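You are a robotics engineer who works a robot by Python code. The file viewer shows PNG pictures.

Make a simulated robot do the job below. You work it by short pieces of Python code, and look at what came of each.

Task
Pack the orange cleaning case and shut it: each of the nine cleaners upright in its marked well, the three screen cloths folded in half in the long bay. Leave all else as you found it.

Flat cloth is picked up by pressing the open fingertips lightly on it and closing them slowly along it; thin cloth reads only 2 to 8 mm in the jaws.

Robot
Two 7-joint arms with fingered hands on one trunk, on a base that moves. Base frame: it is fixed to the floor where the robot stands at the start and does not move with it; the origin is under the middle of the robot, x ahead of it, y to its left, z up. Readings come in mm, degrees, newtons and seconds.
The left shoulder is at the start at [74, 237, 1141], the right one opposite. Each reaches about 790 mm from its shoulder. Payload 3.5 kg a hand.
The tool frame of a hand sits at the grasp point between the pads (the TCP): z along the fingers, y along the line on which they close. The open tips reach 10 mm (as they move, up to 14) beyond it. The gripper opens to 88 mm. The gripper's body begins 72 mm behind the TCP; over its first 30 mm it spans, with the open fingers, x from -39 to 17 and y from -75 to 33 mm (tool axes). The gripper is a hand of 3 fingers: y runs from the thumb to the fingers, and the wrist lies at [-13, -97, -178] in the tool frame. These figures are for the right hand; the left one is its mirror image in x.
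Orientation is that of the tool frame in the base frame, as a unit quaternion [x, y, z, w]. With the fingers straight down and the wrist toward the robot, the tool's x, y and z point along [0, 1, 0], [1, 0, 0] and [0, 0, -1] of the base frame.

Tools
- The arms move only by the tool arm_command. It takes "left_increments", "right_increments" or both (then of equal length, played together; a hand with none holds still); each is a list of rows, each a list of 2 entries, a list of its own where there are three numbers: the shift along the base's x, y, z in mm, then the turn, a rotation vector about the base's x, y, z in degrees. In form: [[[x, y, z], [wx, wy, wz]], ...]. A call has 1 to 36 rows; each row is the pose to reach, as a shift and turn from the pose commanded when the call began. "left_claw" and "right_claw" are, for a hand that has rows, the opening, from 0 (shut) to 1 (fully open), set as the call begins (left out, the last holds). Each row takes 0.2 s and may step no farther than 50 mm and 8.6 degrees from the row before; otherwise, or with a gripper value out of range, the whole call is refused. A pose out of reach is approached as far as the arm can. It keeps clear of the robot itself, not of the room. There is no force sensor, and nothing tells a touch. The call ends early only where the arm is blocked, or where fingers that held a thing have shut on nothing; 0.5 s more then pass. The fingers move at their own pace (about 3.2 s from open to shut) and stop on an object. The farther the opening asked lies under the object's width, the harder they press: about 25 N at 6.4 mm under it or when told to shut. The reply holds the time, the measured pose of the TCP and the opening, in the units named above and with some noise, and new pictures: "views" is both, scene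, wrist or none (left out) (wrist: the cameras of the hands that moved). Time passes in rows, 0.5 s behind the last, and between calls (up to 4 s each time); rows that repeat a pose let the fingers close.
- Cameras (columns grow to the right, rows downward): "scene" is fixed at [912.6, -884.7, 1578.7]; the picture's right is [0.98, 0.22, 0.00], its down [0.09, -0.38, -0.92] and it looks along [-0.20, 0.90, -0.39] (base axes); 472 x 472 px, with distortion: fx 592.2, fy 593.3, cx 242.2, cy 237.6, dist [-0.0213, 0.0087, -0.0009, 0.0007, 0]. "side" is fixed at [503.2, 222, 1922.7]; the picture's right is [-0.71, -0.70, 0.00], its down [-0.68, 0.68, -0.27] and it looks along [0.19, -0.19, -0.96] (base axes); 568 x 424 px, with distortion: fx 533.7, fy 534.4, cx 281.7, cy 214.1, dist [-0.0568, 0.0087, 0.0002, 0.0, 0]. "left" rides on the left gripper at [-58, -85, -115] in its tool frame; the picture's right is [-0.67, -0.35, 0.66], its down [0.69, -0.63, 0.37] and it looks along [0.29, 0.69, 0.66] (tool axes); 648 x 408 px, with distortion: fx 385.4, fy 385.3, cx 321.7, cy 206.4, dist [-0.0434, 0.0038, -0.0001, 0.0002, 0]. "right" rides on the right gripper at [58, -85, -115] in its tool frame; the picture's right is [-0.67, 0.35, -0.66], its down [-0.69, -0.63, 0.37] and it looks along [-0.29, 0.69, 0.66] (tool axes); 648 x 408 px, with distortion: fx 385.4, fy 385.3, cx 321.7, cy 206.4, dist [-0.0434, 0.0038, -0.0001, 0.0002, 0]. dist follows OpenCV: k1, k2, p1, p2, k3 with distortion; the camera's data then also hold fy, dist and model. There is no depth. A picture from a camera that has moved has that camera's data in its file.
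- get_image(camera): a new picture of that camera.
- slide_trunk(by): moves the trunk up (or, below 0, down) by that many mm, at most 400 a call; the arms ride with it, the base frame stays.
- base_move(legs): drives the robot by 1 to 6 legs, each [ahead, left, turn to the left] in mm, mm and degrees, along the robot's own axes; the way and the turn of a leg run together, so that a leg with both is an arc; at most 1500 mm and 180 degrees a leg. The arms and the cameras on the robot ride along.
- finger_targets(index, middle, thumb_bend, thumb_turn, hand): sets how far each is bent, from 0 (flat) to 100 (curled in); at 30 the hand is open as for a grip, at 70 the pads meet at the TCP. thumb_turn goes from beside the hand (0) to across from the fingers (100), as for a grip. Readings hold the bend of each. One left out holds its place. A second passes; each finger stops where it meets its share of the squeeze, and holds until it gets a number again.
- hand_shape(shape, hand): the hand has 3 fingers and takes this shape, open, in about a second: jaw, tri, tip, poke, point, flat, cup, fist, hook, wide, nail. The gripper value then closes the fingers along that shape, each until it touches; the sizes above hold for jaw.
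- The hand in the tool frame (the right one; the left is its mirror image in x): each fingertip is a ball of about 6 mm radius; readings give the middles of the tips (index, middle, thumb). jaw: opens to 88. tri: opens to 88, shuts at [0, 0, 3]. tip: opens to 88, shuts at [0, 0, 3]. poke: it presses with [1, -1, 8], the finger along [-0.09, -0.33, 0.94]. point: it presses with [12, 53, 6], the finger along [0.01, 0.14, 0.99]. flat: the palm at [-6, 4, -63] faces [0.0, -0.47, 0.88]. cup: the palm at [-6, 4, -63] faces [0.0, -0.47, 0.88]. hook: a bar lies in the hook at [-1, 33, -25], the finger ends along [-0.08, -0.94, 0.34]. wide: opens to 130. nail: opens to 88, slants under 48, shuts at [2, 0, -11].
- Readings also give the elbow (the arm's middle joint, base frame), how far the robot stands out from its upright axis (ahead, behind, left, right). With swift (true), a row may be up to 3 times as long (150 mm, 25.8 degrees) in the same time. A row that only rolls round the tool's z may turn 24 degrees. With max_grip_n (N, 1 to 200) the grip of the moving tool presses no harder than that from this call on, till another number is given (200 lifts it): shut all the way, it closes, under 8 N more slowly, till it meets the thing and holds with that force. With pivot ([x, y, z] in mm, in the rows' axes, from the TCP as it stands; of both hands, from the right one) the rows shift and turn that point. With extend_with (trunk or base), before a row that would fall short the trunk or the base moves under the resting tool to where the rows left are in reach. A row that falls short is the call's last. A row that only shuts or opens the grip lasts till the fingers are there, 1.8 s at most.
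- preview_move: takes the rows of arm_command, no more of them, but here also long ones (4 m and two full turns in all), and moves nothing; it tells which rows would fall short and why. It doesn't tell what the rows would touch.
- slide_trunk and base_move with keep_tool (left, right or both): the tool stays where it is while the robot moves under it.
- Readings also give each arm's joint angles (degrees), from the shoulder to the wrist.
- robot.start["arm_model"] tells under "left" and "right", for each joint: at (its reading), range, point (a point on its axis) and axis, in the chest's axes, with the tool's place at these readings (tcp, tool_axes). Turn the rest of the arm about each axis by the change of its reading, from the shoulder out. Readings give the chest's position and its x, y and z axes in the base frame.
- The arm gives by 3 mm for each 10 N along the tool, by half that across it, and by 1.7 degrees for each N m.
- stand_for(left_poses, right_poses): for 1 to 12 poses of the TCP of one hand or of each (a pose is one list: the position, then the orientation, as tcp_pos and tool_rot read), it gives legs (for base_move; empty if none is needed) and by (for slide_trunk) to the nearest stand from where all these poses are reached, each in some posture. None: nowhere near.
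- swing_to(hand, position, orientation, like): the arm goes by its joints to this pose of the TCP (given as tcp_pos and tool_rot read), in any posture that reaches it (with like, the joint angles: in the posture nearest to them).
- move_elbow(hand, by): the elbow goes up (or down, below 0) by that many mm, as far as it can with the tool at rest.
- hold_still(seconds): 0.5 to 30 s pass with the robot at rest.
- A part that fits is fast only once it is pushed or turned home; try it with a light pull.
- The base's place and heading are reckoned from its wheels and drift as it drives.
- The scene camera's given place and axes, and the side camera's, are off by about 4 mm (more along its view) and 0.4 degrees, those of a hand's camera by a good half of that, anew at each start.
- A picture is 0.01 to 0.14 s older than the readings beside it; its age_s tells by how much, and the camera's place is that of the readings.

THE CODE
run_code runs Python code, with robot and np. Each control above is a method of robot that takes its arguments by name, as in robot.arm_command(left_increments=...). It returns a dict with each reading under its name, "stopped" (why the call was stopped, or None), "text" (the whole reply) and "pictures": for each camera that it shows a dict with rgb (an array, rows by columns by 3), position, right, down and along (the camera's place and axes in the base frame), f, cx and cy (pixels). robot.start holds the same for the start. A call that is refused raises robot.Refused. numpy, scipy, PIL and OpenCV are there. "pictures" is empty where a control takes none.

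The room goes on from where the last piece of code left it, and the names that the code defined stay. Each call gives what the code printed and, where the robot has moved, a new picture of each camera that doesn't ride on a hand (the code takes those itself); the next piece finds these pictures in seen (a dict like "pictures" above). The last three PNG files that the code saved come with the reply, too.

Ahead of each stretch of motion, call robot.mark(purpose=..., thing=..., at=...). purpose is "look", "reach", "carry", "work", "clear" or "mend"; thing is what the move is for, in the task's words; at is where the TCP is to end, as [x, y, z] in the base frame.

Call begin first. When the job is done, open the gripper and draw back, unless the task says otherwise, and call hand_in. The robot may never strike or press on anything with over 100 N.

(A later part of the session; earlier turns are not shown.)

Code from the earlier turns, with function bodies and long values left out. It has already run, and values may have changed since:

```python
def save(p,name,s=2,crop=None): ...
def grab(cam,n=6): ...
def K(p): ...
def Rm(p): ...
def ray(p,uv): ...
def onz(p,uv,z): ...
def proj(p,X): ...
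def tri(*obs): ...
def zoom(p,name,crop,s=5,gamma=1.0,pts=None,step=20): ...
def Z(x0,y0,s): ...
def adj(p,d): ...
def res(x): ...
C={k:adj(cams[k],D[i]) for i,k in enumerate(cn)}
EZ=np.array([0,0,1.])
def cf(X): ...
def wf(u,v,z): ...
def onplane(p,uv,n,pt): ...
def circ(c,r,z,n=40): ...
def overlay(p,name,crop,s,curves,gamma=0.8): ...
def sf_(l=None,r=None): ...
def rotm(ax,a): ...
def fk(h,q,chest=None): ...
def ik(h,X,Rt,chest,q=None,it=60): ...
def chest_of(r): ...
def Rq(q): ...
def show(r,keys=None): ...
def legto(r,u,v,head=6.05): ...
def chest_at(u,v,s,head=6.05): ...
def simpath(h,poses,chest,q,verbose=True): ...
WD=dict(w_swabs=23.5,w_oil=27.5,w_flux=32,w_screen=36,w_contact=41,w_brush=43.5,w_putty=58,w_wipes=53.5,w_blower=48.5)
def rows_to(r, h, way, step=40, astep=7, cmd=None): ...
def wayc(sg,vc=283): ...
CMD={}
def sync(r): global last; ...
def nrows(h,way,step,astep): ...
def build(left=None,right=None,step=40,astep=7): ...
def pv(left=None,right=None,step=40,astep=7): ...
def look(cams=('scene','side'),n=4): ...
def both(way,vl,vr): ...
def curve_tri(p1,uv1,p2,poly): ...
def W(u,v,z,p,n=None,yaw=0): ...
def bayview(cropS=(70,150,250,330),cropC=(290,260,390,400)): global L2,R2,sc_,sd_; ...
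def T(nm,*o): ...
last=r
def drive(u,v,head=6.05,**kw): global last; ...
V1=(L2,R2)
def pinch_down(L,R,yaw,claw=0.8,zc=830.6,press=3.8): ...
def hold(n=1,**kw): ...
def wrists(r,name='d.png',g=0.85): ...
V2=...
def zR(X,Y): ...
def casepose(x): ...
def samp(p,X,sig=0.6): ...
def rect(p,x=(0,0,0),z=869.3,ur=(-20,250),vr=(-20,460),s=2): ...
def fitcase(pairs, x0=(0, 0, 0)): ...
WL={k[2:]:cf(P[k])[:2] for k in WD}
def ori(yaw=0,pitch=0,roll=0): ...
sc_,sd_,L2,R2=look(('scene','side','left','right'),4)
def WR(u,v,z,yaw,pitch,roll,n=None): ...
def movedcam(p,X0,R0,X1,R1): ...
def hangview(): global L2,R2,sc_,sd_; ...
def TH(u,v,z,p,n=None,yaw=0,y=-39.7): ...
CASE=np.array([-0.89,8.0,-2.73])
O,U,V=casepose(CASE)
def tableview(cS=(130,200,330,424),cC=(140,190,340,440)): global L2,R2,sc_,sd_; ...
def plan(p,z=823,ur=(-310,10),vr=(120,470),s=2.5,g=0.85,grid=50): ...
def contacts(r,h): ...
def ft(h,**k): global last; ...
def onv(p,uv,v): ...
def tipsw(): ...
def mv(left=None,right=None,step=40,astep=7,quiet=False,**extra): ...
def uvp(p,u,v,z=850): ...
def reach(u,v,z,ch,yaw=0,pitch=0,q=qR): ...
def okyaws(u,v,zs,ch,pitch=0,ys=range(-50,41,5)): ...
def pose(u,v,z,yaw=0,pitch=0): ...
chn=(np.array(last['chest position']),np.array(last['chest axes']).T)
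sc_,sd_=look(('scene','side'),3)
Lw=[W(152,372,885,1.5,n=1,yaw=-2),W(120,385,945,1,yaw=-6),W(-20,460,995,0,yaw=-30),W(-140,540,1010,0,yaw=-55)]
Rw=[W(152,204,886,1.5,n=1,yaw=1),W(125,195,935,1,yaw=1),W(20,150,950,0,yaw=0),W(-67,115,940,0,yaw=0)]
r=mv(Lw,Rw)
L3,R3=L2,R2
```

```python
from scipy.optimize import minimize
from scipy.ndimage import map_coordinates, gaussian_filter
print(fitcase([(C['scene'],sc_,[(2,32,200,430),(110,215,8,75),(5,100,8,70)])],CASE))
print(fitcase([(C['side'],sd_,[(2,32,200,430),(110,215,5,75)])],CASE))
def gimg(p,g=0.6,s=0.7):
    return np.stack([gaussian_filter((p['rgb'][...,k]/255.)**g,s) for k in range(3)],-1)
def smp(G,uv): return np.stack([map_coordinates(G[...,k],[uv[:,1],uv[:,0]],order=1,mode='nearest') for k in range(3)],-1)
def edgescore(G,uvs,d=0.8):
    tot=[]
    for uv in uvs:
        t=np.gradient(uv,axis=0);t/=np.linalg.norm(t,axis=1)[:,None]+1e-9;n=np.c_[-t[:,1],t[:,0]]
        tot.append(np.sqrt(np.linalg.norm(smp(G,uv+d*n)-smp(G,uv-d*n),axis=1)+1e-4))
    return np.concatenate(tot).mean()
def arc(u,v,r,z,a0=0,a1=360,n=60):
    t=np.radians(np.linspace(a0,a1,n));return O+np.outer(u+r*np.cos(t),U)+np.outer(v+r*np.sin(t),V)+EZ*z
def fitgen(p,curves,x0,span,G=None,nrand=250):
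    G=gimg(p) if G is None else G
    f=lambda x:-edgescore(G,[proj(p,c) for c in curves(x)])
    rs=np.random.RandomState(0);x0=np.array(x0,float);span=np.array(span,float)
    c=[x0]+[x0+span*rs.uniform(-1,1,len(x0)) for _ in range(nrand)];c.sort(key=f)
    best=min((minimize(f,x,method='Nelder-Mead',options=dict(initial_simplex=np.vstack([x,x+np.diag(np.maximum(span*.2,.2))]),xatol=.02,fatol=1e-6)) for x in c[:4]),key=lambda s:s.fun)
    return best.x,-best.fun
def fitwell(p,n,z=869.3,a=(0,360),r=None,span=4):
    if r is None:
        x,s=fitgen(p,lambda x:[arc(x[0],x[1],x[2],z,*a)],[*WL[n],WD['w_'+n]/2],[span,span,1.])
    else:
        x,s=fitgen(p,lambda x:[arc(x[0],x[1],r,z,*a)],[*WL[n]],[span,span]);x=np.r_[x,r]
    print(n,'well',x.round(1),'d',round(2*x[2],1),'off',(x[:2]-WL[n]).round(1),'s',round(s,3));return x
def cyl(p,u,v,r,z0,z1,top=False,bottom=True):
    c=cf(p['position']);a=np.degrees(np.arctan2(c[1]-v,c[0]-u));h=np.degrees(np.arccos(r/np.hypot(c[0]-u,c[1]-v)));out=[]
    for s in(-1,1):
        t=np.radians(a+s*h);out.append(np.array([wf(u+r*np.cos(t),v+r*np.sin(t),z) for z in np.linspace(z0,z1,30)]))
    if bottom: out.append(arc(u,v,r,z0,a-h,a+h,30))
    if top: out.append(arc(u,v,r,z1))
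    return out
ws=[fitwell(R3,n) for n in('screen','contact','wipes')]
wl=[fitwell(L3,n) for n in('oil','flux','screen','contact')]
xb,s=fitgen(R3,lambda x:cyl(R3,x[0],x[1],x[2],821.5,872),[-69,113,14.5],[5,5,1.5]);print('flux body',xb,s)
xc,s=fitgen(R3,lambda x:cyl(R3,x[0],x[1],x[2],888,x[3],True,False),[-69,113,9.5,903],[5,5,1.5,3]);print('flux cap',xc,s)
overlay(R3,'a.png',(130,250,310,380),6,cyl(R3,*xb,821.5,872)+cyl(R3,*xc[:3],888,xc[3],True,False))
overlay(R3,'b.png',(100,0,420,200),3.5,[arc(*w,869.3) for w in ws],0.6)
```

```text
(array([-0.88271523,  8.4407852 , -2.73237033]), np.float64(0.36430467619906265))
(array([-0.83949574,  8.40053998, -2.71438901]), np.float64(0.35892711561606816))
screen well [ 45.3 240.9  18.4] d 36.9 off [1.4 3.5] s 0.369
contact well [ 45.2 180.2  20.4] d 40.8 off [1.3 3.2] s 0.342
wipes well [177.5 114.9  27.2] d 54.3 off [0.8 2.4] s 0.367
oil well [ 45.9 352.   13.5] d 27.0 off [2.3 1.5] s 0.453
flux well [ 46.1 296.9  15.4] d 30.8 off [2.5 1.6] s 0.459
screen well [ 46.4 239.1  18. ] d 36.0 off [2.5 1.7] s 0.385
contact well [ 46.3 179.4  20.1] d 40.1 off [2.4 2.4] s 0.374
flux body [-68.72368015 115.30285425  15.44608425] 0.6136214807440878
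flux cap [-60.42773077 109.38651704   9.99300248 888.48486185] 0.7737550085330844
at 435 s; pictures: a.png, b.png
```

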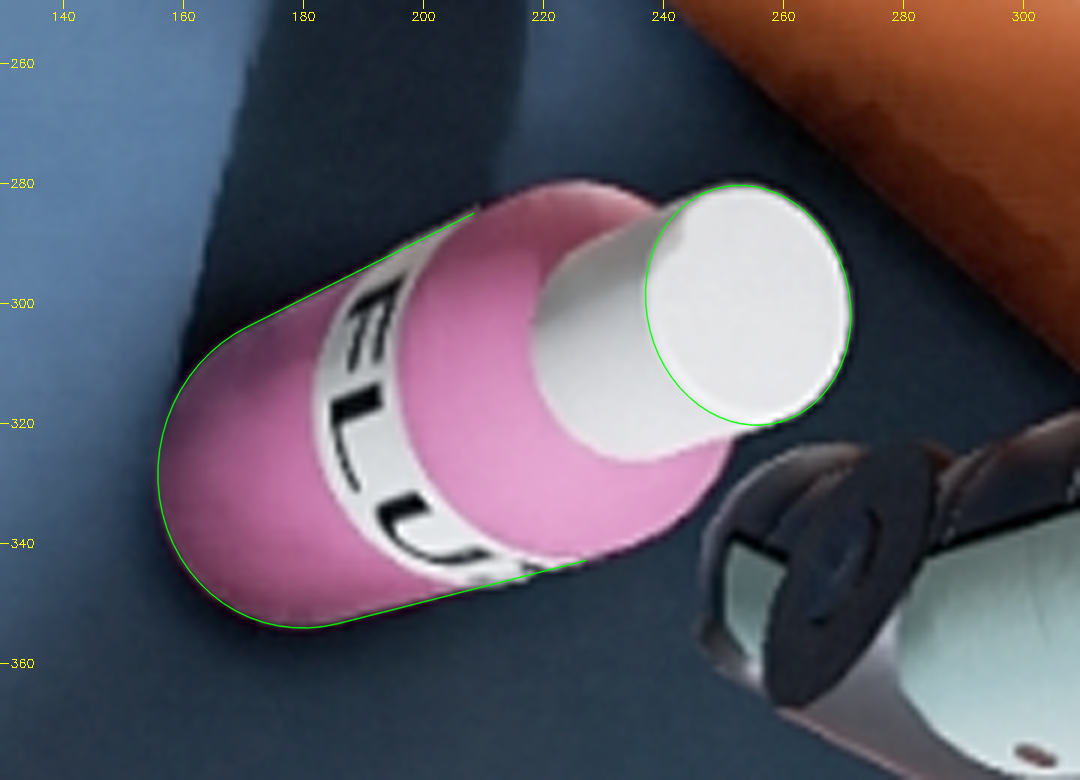

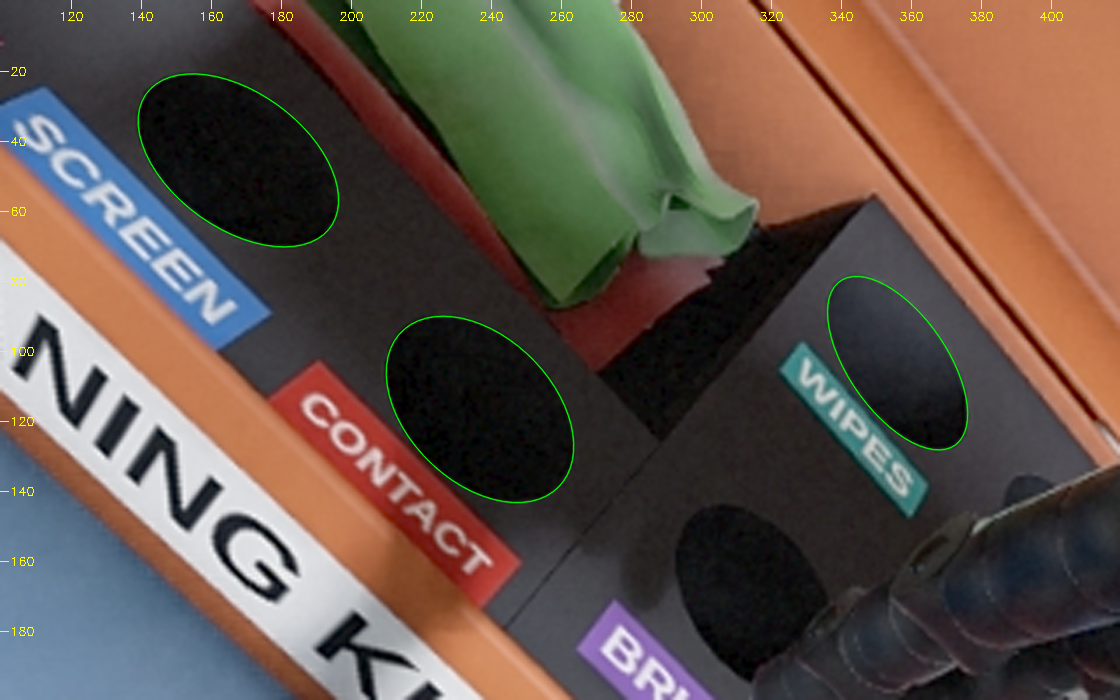

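```python
def tcpfor(u,v,yaw,xo=-2.,yo=0.):
    a=np.radians(yaw); return u-(yo*np.cos(a)-xo*np.sin(a)), v-(yo*np.sin(a)+xo*np.cos(a))
def shut(n=8):
    return mv(None,[(*CMD['right'],1)],right_claw=0,max_grip_n=n)
tu,tv=tcpfor(-68.7,115,0)
robot.mark(purpose="reach",thing="flux cleaner",at=[float(x) for x in wf(tu,tv,872)])
r=mv(None,[W(tu,tv,905,0,n=1),W(tu,tv,872,0,n=2)],right_claw=52/88)
r=shut()
print(r['right_bend'],r['stopped']);tipsw()
Rg,=look(('right',),4);zoom(Rg,'a.png',(150,150,450,400),3.5,0.8)
```

```text
right t 436.1 at [-70.1 118.  873. ] err [-1.4  0.9  1. ] rot [0.  0.  0.1] w 49.9 tips [[5.2, 32.2, 3.0], [-8.9, 33.0, 2.9], [0.0, -32.2, 2.1]] q [ 132.   64. -124.  125. -140.   62.  -92.]
right t 438.9 at [-68.6 117.1 872.6] err [0.1 0.1 0.6] rot [0.  0.  0.1] w 23.8 tips [[5.2, 15.0, 3.1], [-9.1, 17.0, 2.9], [0.1, -20.2, 2.3]] q [ 132.   64. -124.  125. -140.   61.  -92.]
[63.0, 60.0, 57.0, 100.0] None
left [[-122.2, 504.3, 1007.3], [-109.4, 512.0, 1006.8], [-155.7, 564.5, 1007.3]]
right [[-53.6, 122.3, 869.5], [-51.6, 108.0, 869.7], [-88.8, 117.2, 870.3]]
at 439 s; pictures: scene, side, a.png
```

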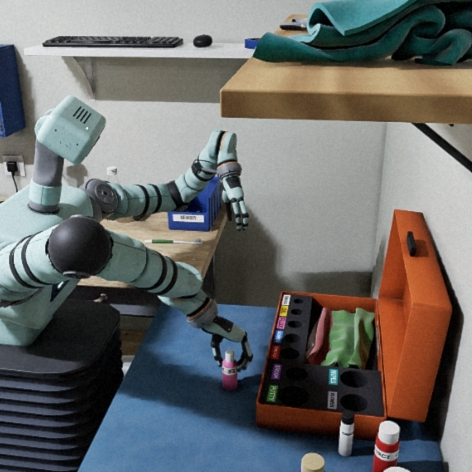

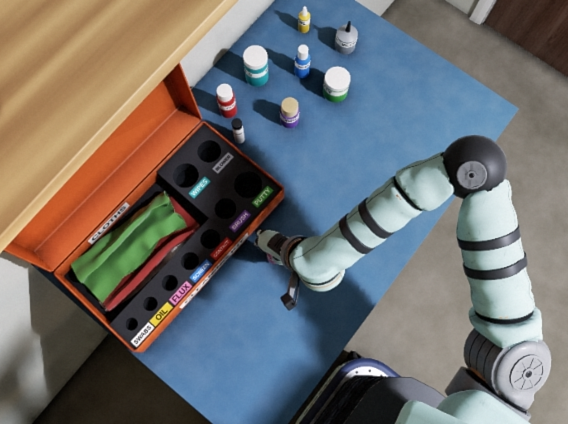

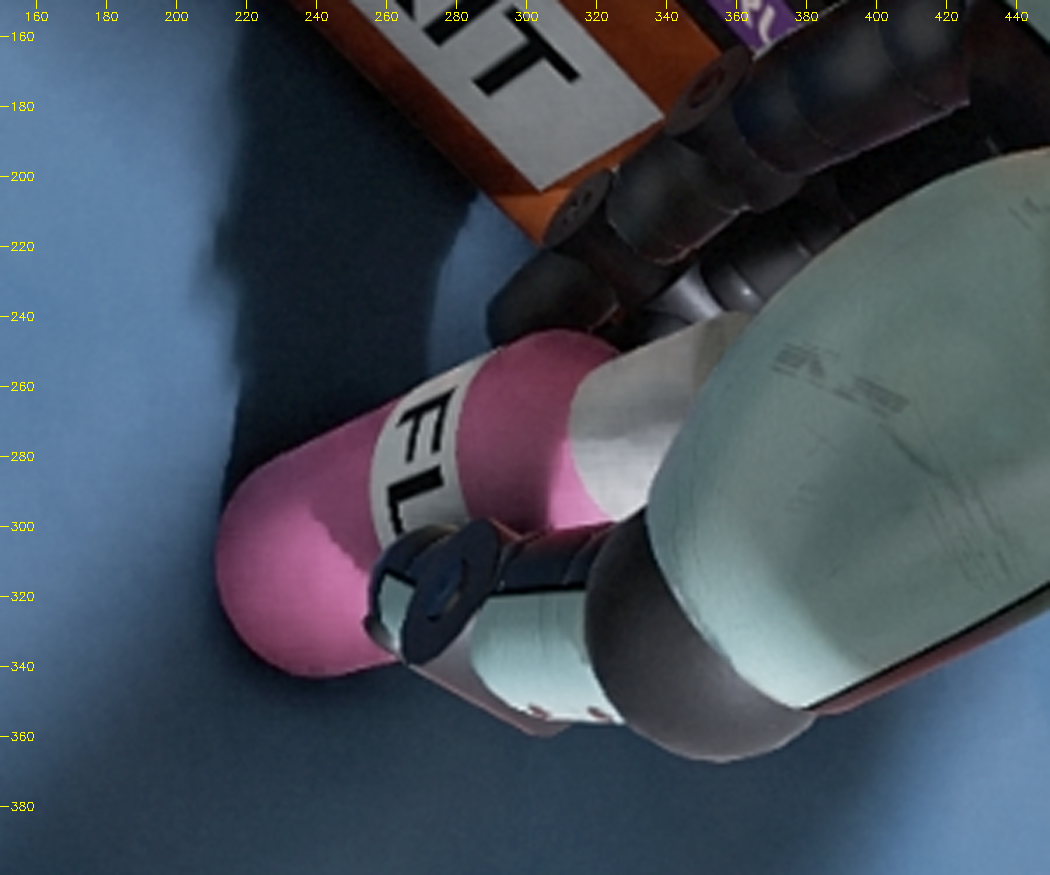

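```python
def inhand(r):
    t=np.array(r['right_fingertips'])[:,:2]
    A=2*(t[1:]-t[0]);b=(t[1:]**2).sum(1)-(t[0]**2).sum();c=np.linalg.solve(A,b);return c,np.linalg.norm(t[0]-c)-6
c,rr=inhand(last);print('in hand by tips',c.round(1),round(rr,1))
def cylv(p,u,v,r,z0,z1,tu=0,tv=0):
    # left side line and bottom arc, which the thumb leaves free
    cs=cyl(p,u,v,r,z0,z1)
    return [cs[0],cs[2]]
xg,s=fitgen(Rg,lambda x:cylv(Rg,x[0],x[1],x[2],821.5,868),[-68.7,115.3,15],[3,3,1]);print('cam',xg,s)
overlay(Rg,'b.png',(190,220,350,360),6,cylv(Rg,*xg,821.5,868))
zg=last['right_tcp_pos'][2]-821.5
tu,tv=tcpfor(*WL['flux'],0,c[0],c[1]);print(tu,tv,zg)
robot.mark(purpose="carry",thing="flux cleaner",at=[float(x) for x in wf(tu,tv,834+zg)])
u0,v0,_=cf(CMD['right'][0])
r=mv(None,[W(u0,v0,900,0,n=1),W(u0+5,v0+25,938,0,n=1),W(u0+35,v0+75,952,0),W(tu-8,tv-15,948,0),W(tu,tv,869.3+7+zg,0,n=2)])
Lh,Rh=look(('left','right'),4);zoom(Rh,'a.png',(130,200,370,408),4.5,0.6);zoom(Lh,'c.png',(230,40,430,200),5,0.6)
```

```text
in hand by tips [-4.4 -1.6] 13.2
cam [-70.48344995 114.66564739  15.48194584] 0.55203421702244
45.177338577770854 299.7083690318561 51.10000000000002
right t 441.7 at [ 44.5 300.5 927.5] err [-0.7  0.7  0.1] rot [0.  0.  0.1] w 22.6 tips [[5.8, 13.7, 3.7], [-9.1, 17.0, 2.9], [-0.3, -19.7, 2.2]] q [ 130.   30. -113.   76. -110.   64. -116.]
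at 442 s; pictures: scene, side, b.png, a.png, c.png
```

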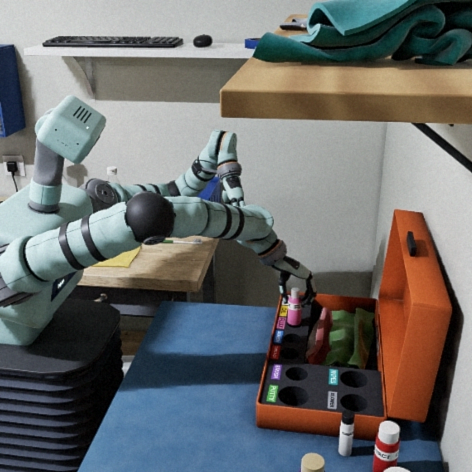

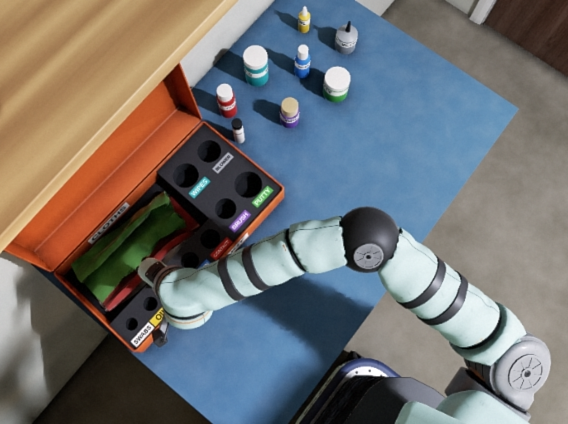

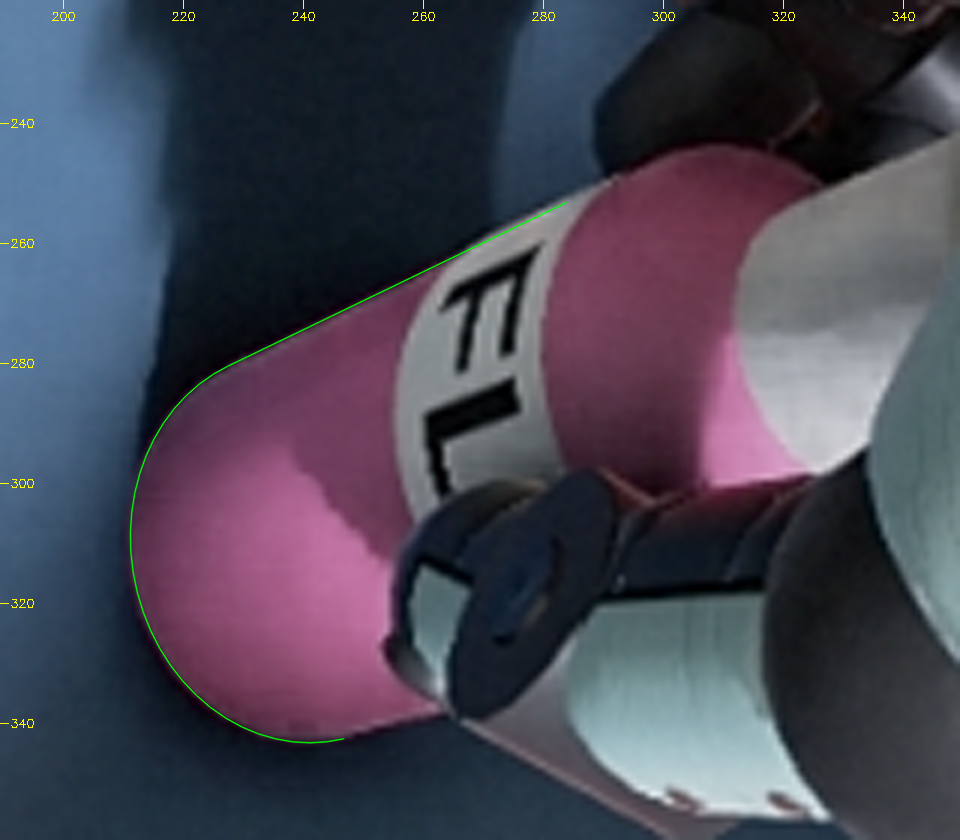

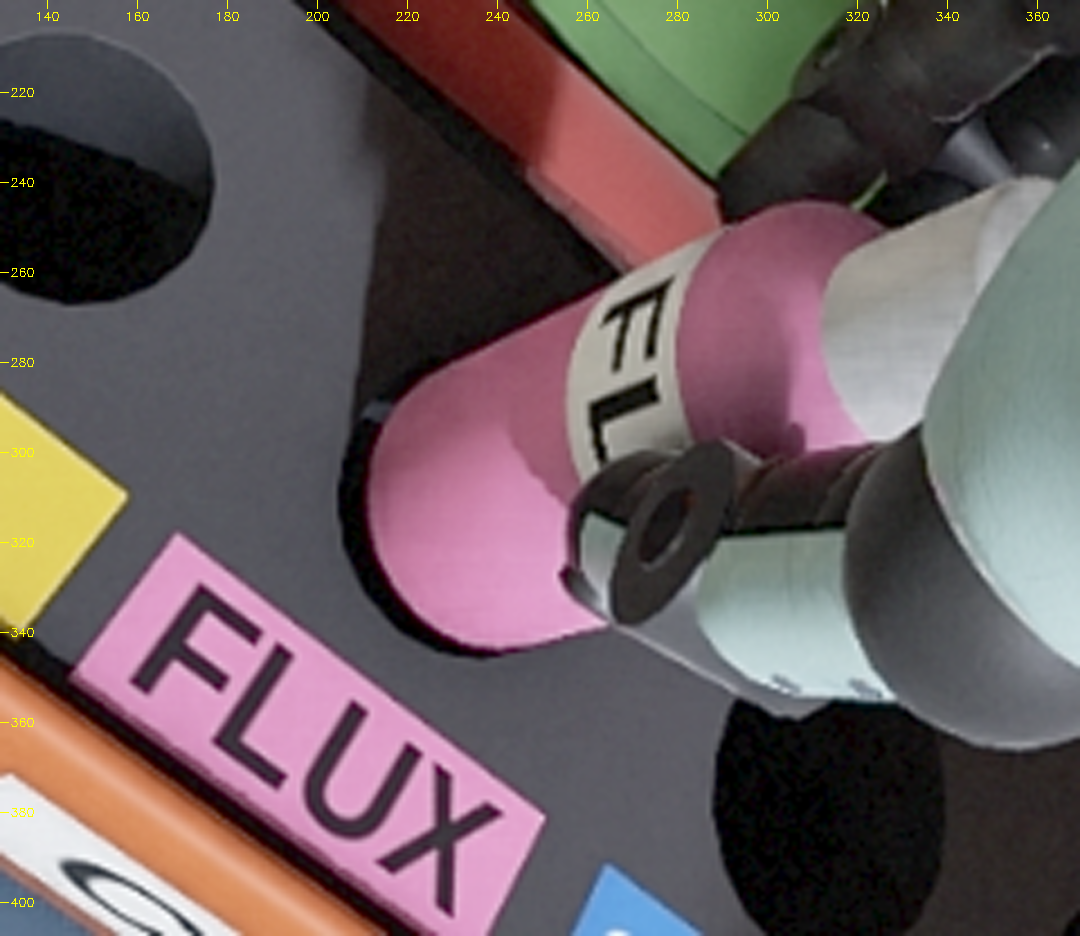

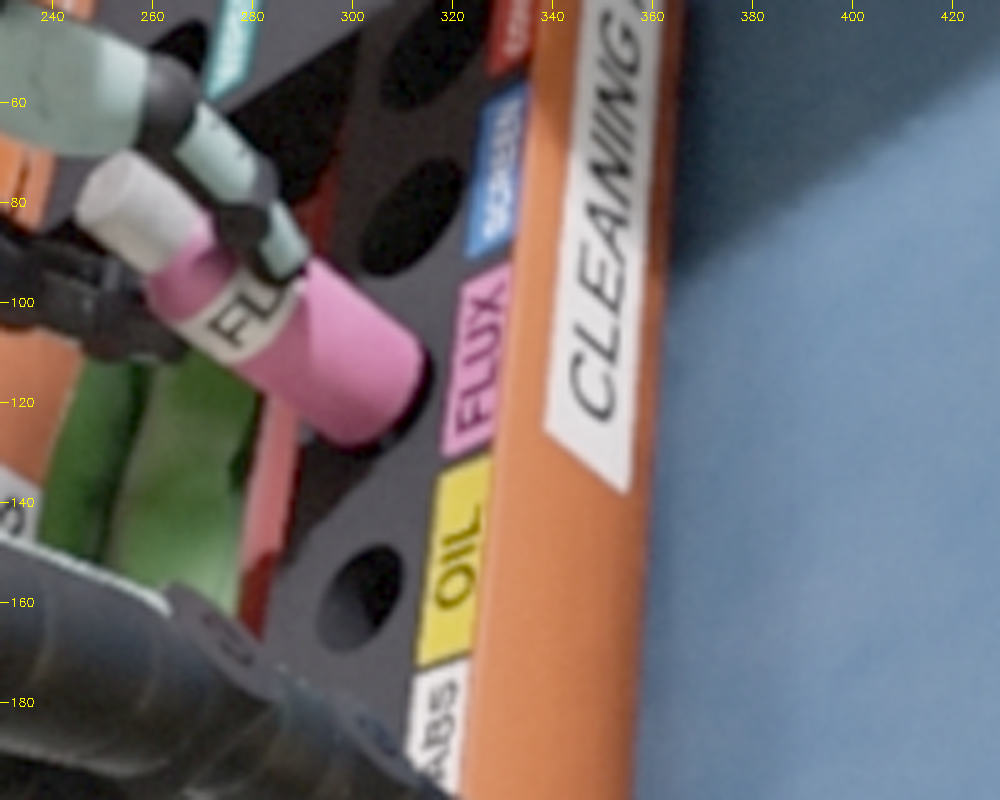

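```python
zb=last['right_tcp_pos'][2]-zg
wo=fitwell(Rh,'oil')
def camang(p,u,v):
    c=cf(p['position']);return np.degrees(np.arctan2(c[1]-v,c[0]-u))
a=camang(Rh,*WL['flux'])
x0=WL['flux']+wo[:2]-WL['oil']
wf_,s=fitgen(Rh,lambda x:[arc(x[0],x[1],16.,869.3,a-75,a+60)],x0,[1,1]);print('well arc',wf_,s,'from oil',x0)
xh,s=fitgen(Rh,lambda x:cylv(Rh,x[0],x[1],x[2],zb,zb+46),[43,298,15.3],[2,2,.7]);print('bottle',xh,s)
overlay(Rh,'a.png',(190,240,330,370),7,cylv(Rh,*xh,zb,zb+46)+[arc(*wf_,16,869.3)],0.6)
xl,s=fitgen(Lh,lambda x:cyl(Lh,x[0],x[1],x[2],zb,zb+32),[45,298,15],[3,3,.7]);print('left bottle',xl,s,'left well',wl[1])
[fitwell(Lh,n) for n in('oil','screen')]
overlay(Lh,'b.png',(240,60,340,150),9,cyl(Lh,*xl,zb,zb+32)+[arc(*wl[1],869.3)],0.6)
print(inhand(last))
```

```text
oil well [ 43.8 353.   14.3] d 28.7 off [0.2 2.5] s 0.509
well arc [ 43.44628221 297.57795094] 0.49921818463026835 from oil [ 43.80917568 297.83152389]
bottle [ 42.28260968 297.87520403  15.32241566] 0.6461641779719397
left bottle [ 44.29759098 297.87582884  15.45077785] 0.543874943898775 left well [ 46.1364834  296.90393235  15.37997564]
oil well [ 46.4 351.8  13.6] d 27.1 off [2.8 1.3] s 0.45
screen well [ 47.1 238.4  17.7] d 35.4 off [3.2 1. ] s 0.415
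(array([-5.38503737, -1.51425964]), np.float64(12.883293076917578))
at 442 s; pictures: a.png, b.png
```

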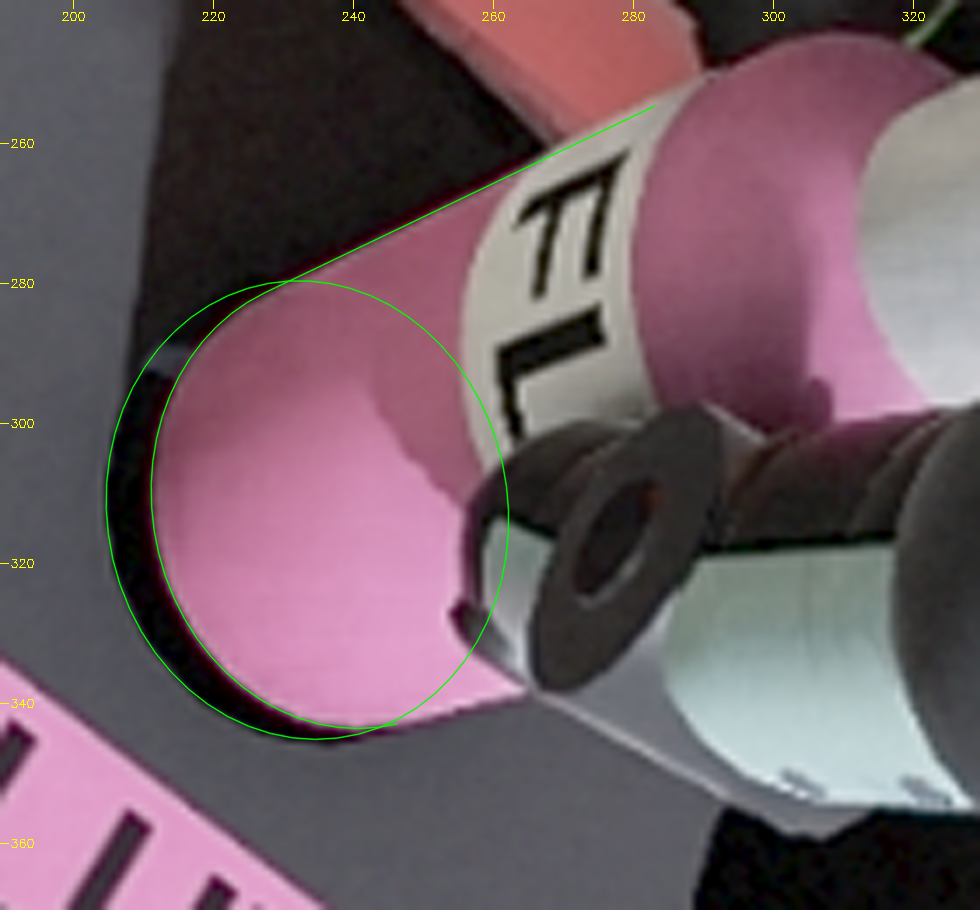

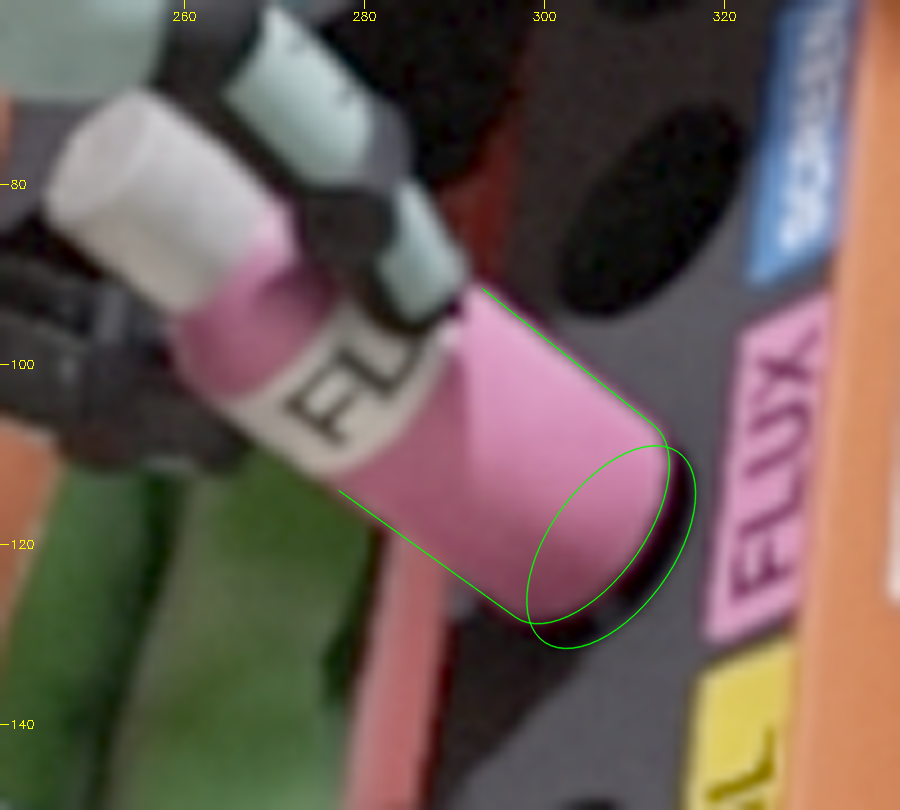

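```python
def tcpnow(p): return cf(p['position']-CMD['right'][1].apply([58,-85,-115]))
print(tcpnow(Rh),cf(CMD['right'][0]))
u1,v1,z1=cf(CMD['right'][0]);u1+=1.3;v1-=0.3
r=mv(None,[W(u1,v1,z1-3,0,n=1),W(u1,v1,z1-12,0,n=2),W(u1,v1,834+zg,0,n=3)])
Lh,Rh=look(('left','right'),3);zoom(Rh,'a.png',(130,200,370,408),4,0.6);zoom(Lh,'c.png',(230,40,430,200),5,0.6);print(tcpnow(Rh))
```

```text
[ 44.4 300.3 927.4] [ 45.2 299.7 927.4]
right t 443.3 at [ 45.9 299.6 886.5] err [-0.7  0.1  1.4] rot [0.  0.  0.1] w 22.6 tips [[5.8, 13.7, 3.7], [-9.1, 17.0, 2.9], [-0.3, -19.7, 2.2]] q [ 126.   28. -114.   76. -113.   61. -111.]
[ 45.7 299.5 886.2]
at 443 s; pictures: scene, side, a.png, c.png
```

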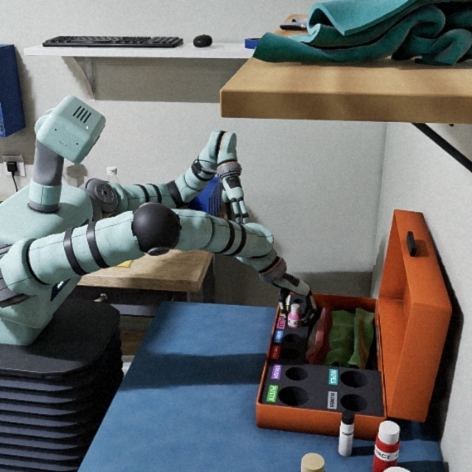

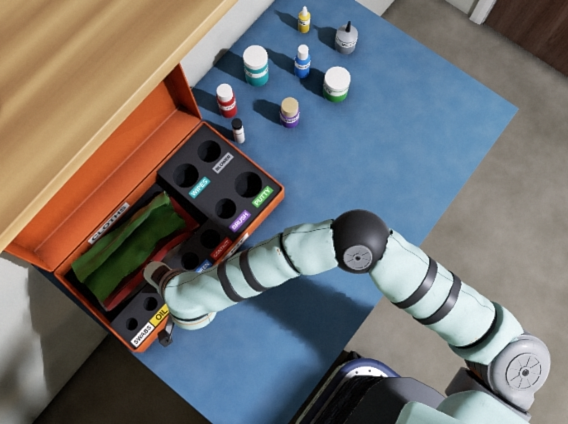

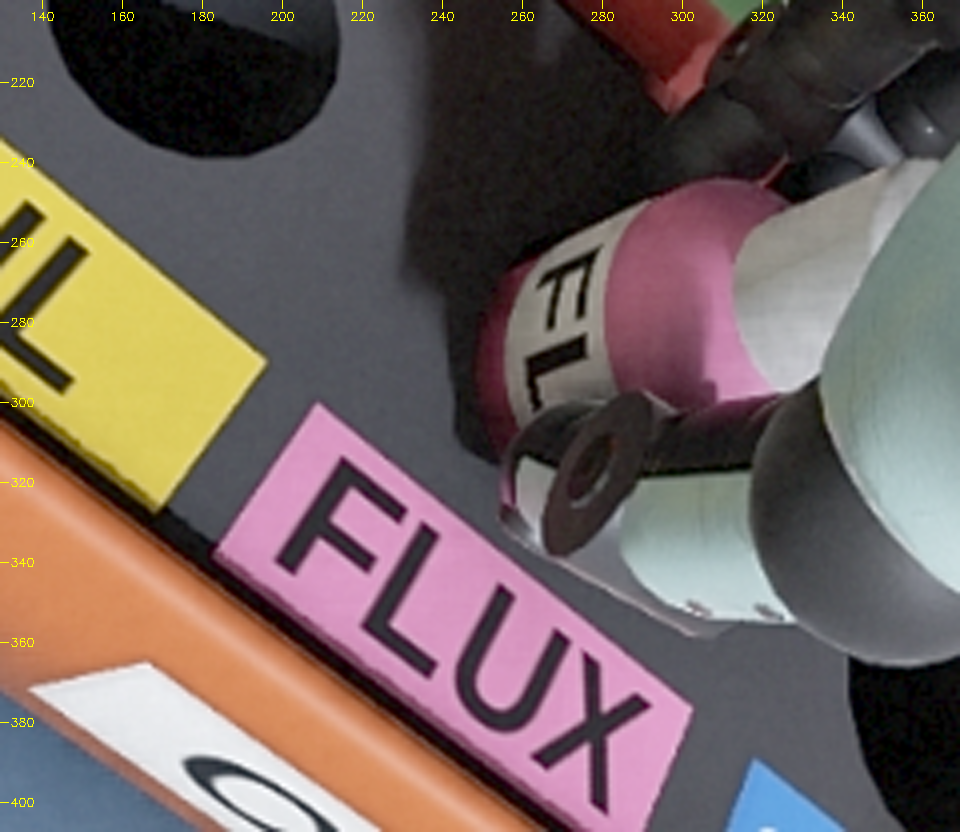

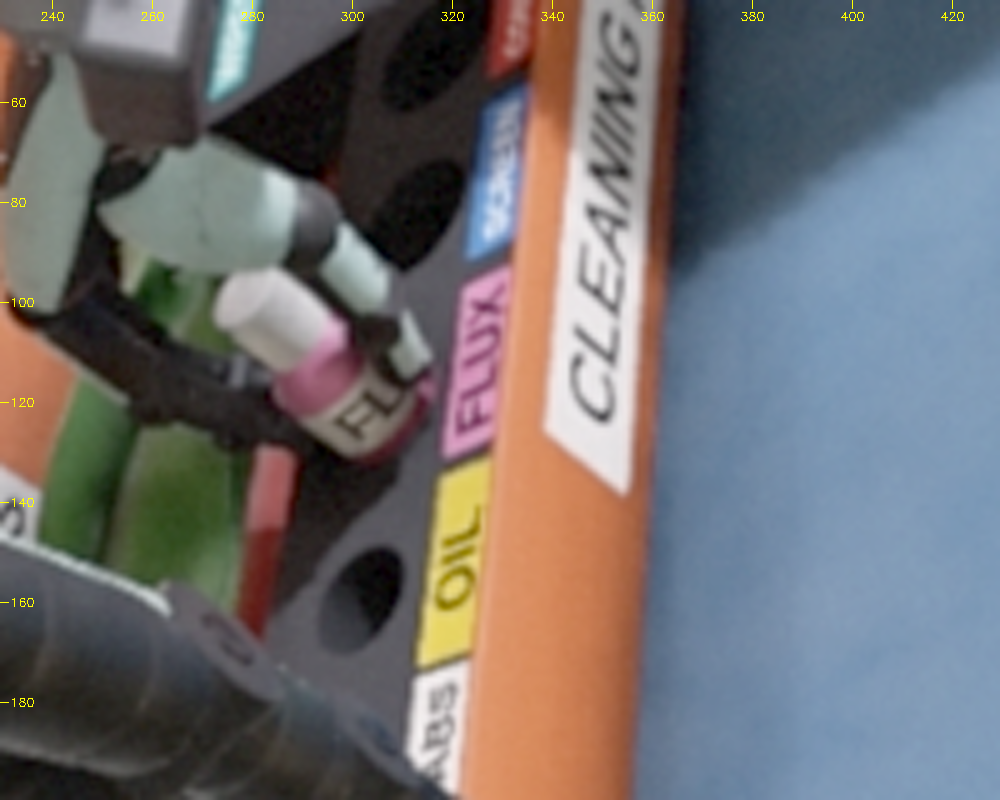

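```python
robot.mark(purpose="work",thing="flux cleaner",at=[float(x) for x in wf(u1,v1,830+zg)])
r=mv(None,[W(u1,v1,830+zg,0,n=2)])
Rh2,=look(('right',),3);print(tcpnow(Rh2))
im=np.concatenate([Rh['rgb'][220:360,230:370],Rh2['rgb'][220:360,230:370]],1);save(((im/255.)**0.6*255).astype(np.uint8),'a.png',4.5)
```

```text
right t 444.0 at [ 45.9 299.7 885.2] err [-0.7  0.2  4.1] rot [ 0.  -0.2  0.1] w 23.0 tips [[5.8, 13.7, 3.7], [-9.1, 17.0, 2.9], [-0.3, -19.7, 2.2]] q [ 126.   28. -114.   76. -114.   61. -111.]
[ 45.6 299.4 884.7]
at 444 s; pictures: scene, side, a.png
```

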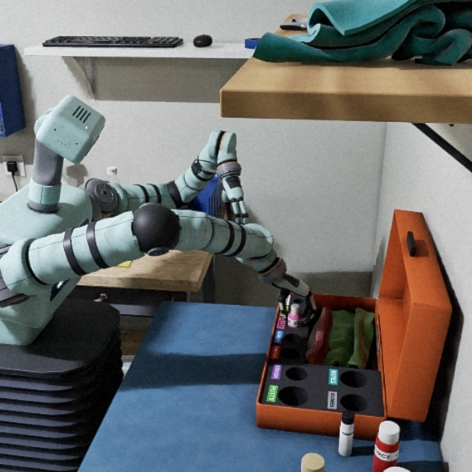

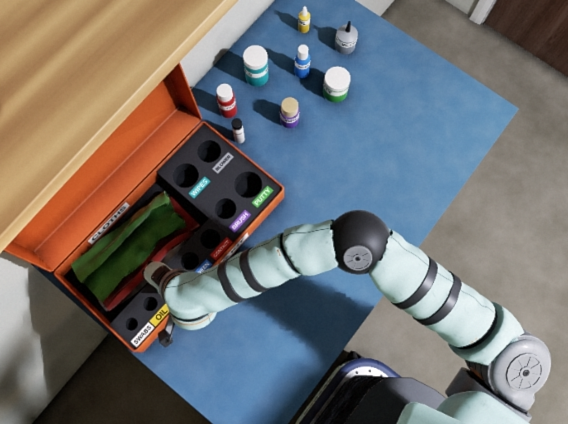

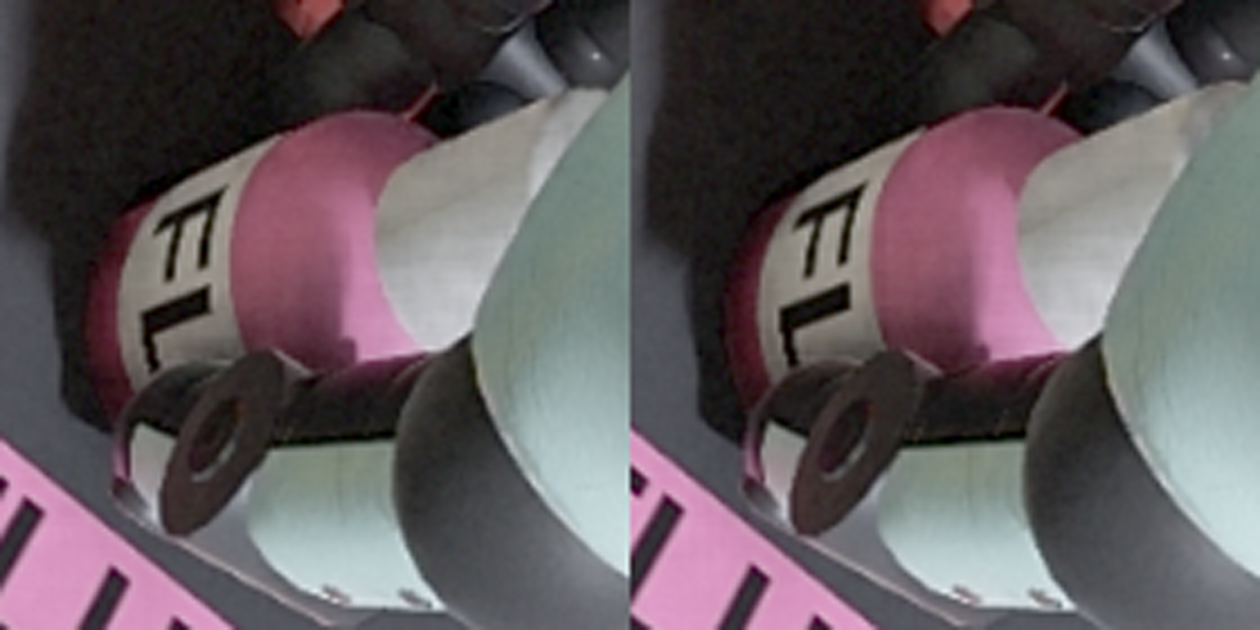

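```python
FLOOR=835.3
tu,tv=tcpfor(161,-36,-20)
ways=[W(u1,v1,940,0),W(70,240,955,0,yaw=-4),W(tu-10,tv+20,950,0,yaw=-18),W(tu,tv,936,0,yaw=-20),W(tu,tv,875,0,yaw=-20),W(tu,tv,945,0,yaw=-20),W(120,120,985,0,yaw=-10),W(60,340,990,0,yaw=10),W(44,405,960,0,yaw=10),W(44,405,888,0,yaw=10)]
pv(None,ways[:6]);pv(None,[ways[0],*ways[7:]])
simpath('right',[w[:2] for w in ways],chn,np.array(last['right_joint angles']))
```

```text
every row is in reach
every row is in reach
right [ 46.5 299.4 940. ] err 0.0 [ 130.   29. -112.   74. -108.   65. -119.] elbow [-208.   62. 1204.]
right [ 70. 240. 955.] err 0.0 [ 130.   36. -114.   75. -107.   65. -122.] elbow [-209.   26. 1212.]
right [151.7 -14.1 950. ] err 0.0 [ 120.   54. -117.   59. -100.   60. -142.] elbow [-215.  -79. 1176.]
right [161.7 -34.1 936. ] err 0.0 [ 117.   53. -116.   54.  -99.   59. -144.] elbow [-210.  -78. 1161.]
right [161.7 -34.1 875. ] err 0.0 [ 111.   52. -117.   55. -101.   52. -137.] elbow [-202.  -78. 1133.]
right [161.7 -34.1 945. ] err 0.0 [ 118.   53. -116.   54.  -98.   60. -145.] elbow [-211.  -77. 1165.]
right [120. 120. 985.] err 0.0 [ 129.   47. -116.   68. -102.   64. -136.] elbow [-215.  -31. 1210.]
right [ 60. 340. 990.] err 0.0 [ 131.   24. -108.   60.  -99.   65. -139.] elbow [-212.   89. 1204.]
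right [ 44. 405. 960.] err 0.1 [ 129.   12. -107.   50.  -99.   66. -138.] elbow [-219.  147. 1174.]
right [ 44. 405. 888.] err 0.0 [ 123.   10. -110.   51. -104.   60. -129.] elbow [-210.  149. 1140.]
at 444 s; pictures: scene, side
```

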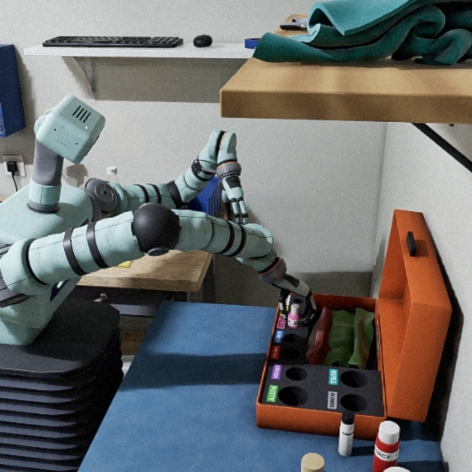

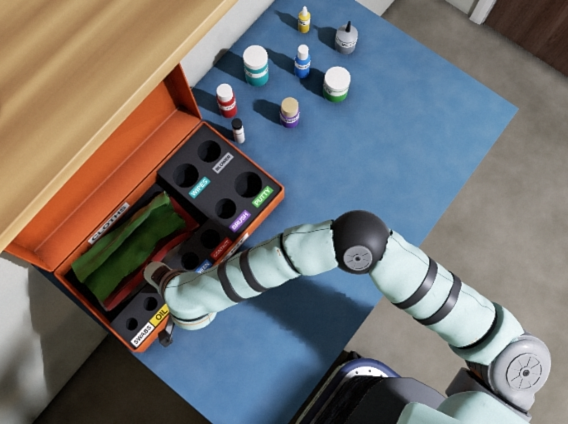

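```python
robot.mark(purpose="clear",thing="flux cleaner",at=[float(x) for x in wf(u1,v1,940)])
r=mv(None,[W(u1-1.2,v1-1,886.3,0,n=3),W(u1-1.2,v1-2,905,0,n=1),W(u1-1.2,v1-2,940,0,n=1)],right_claw=42/88)
robot.mark(purpose="reach",thing="swabs",at=[float(x) for x in wf(tu,tv,936)])
r=mv(None,[W(70,240,955,0,yaw=-4),W(tu-10,tv+20,950,0,yaw=-18),W(tu,tv,936,0,yaw=-20)])
Lh,Rh=look(('left','right'),4)
zoom(Rh,'a.png',(0,0,648,408),1.8,0.7);zoom(Lh,'c.png',(230,0,430,200),4,0.6)
for n in('putty','blower','wipes'): 
    print(proj(Rh,wf(*WL[n],869.3)))
```

```text
right t 445.5 at [ 44.7 297.1 940.7] err [-0.6 -0.3  0.7] rot [0.  0.  0.1] w 41.3 tips [[4.6, 26.9, 3.8], [-9.6, 27.6, 2.8], [-0.7, -27.9, 3.0]] q [ 131.   30. -112.   76. -109.   64. -118.]
right t 448.7 at [161.3 -33.6 935.8] err [-0.5  0.5 -0.2] rot [ 0.2 -0.  -0.2] w 41.3 tips [[4.6, 26.9, 3.8], [-9.6, 27.6, 2.8], [-0.7, -27.9, 3.0]] q [ 117.   54. -116.   56. -100.   59. -143.]
[[-72.57912516 553.25453953]]
[[ 85.21052065 226.35118252]]
[[-119.17423045  143.81526066]]
at 449 s; pictures: scene, side, a.png, c.png
```

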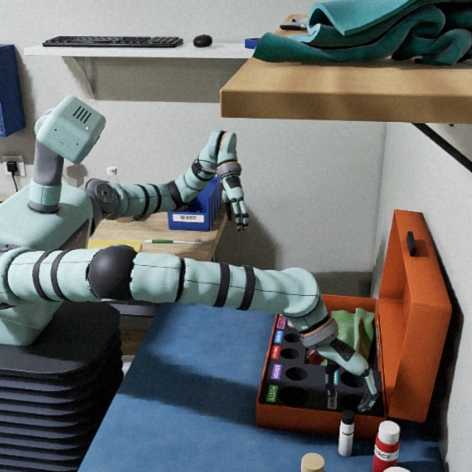

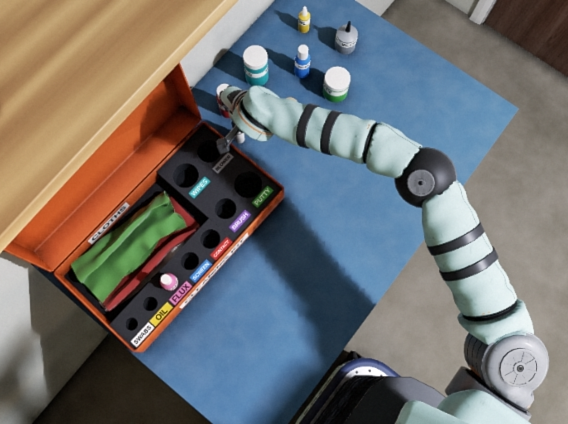

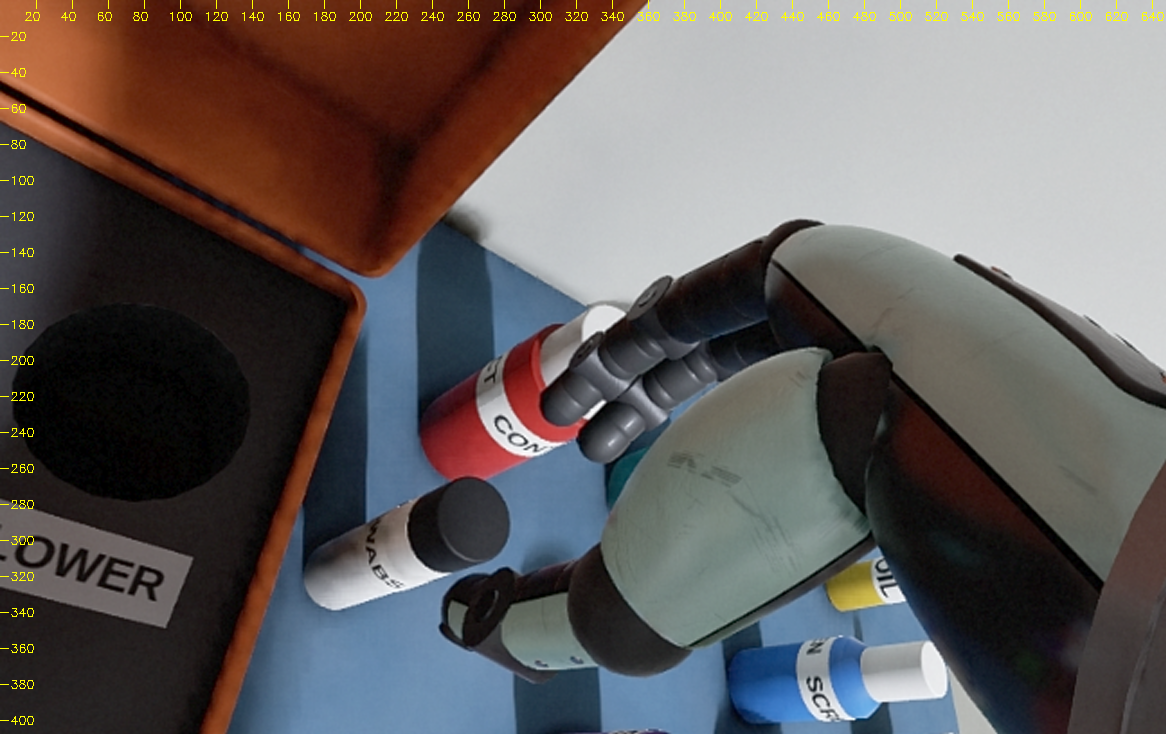

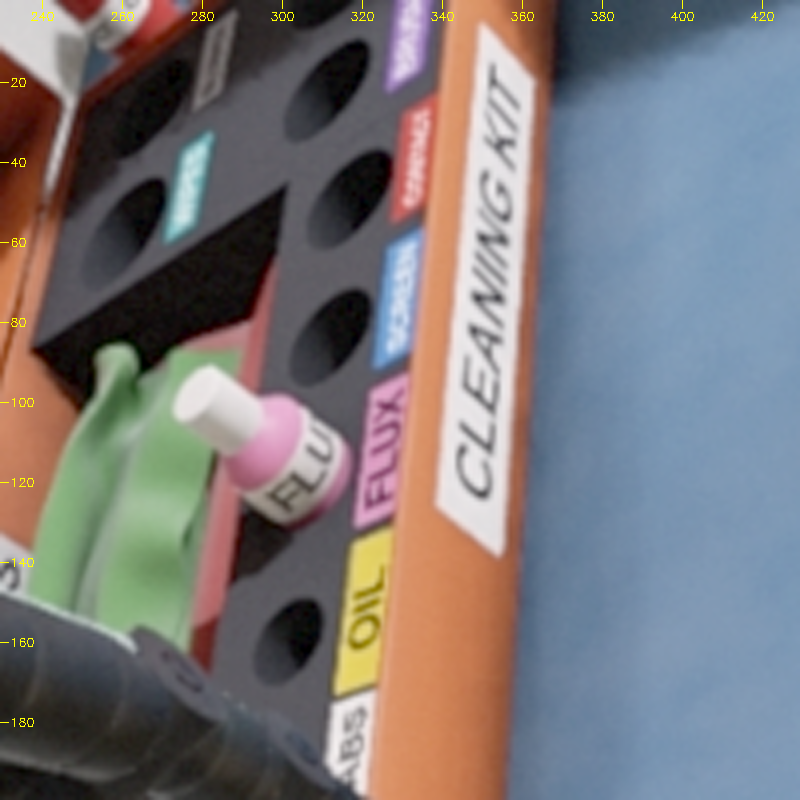

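```python
def rcam(n=4):
    p,=look(('right',),n);p=dict(p);p['position']=p['position']-CMD['right'][1].apply([2.5,0,0]);return p
Rh=rcam()
fitwell(Rh,'blower')
xb,s=fitgen(Rh,lambda x:cyl(Rh,x[0],x[1],x[2],821.5,880),[161,-36,10],[5,5,1]);print('swabs',xb,s)
xc,s=fitgen(Rh,lambda x:[arc(xb[0],xb[1],x[0],x[1])],[10.5,904],[1,4]);print('cap',xc,s)
xk,s=fitgen(Rh,lambda x:cyl(Rh,x[0],x[1],x[2],821.5,865),[228,-71,18.5],[5,5,1]);print('contact',xk,s)
xs,s=fitgen(Rh,lambda x:cyl(Rh,x[0],x[1],x[2],821.5,875),[167,-254,16.5],[6,6,1]);print('screen',xs,s)
tu,tv=tcpfor(xb[0],xb[1],-20);print(tu,tv)
rings=[arc(*xb,z) for z in(871,884)]
overlay(Rh,'a.png',(150,150,370,360),5,cyl(Rh,*xb,821.5,880)+[arc(xb[0],xb[1],*xc)]+rings+cyl(Rh,*xk,821.5,865)+[arc(*xk,z) for z in(875,)])
overlay(Rh,'b.png',(390,300,540,408),6,cyl(Rh,*xs,821.5,875)+[arc(*xs,z) for z in(875,)])
```

```text
blower well [176.6  41.3  25.4] d 50.7 off [0.4 1.1] s 0.32
swabs [163.7054335  -36.02325155  11.26627329] 0.5102216998431119
cap [ 10.91658284 904.76787408] 0.463744664533075
contact [230.69054071 -70.90950354  19.45136044] 0.401777893423083
screen [ 169.08739269 -257.00041692   17.14187931] 0.38769858332810664
164.3894737834661 -34.14386630557359
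at 449 s; pictures: a.png, b.png
```

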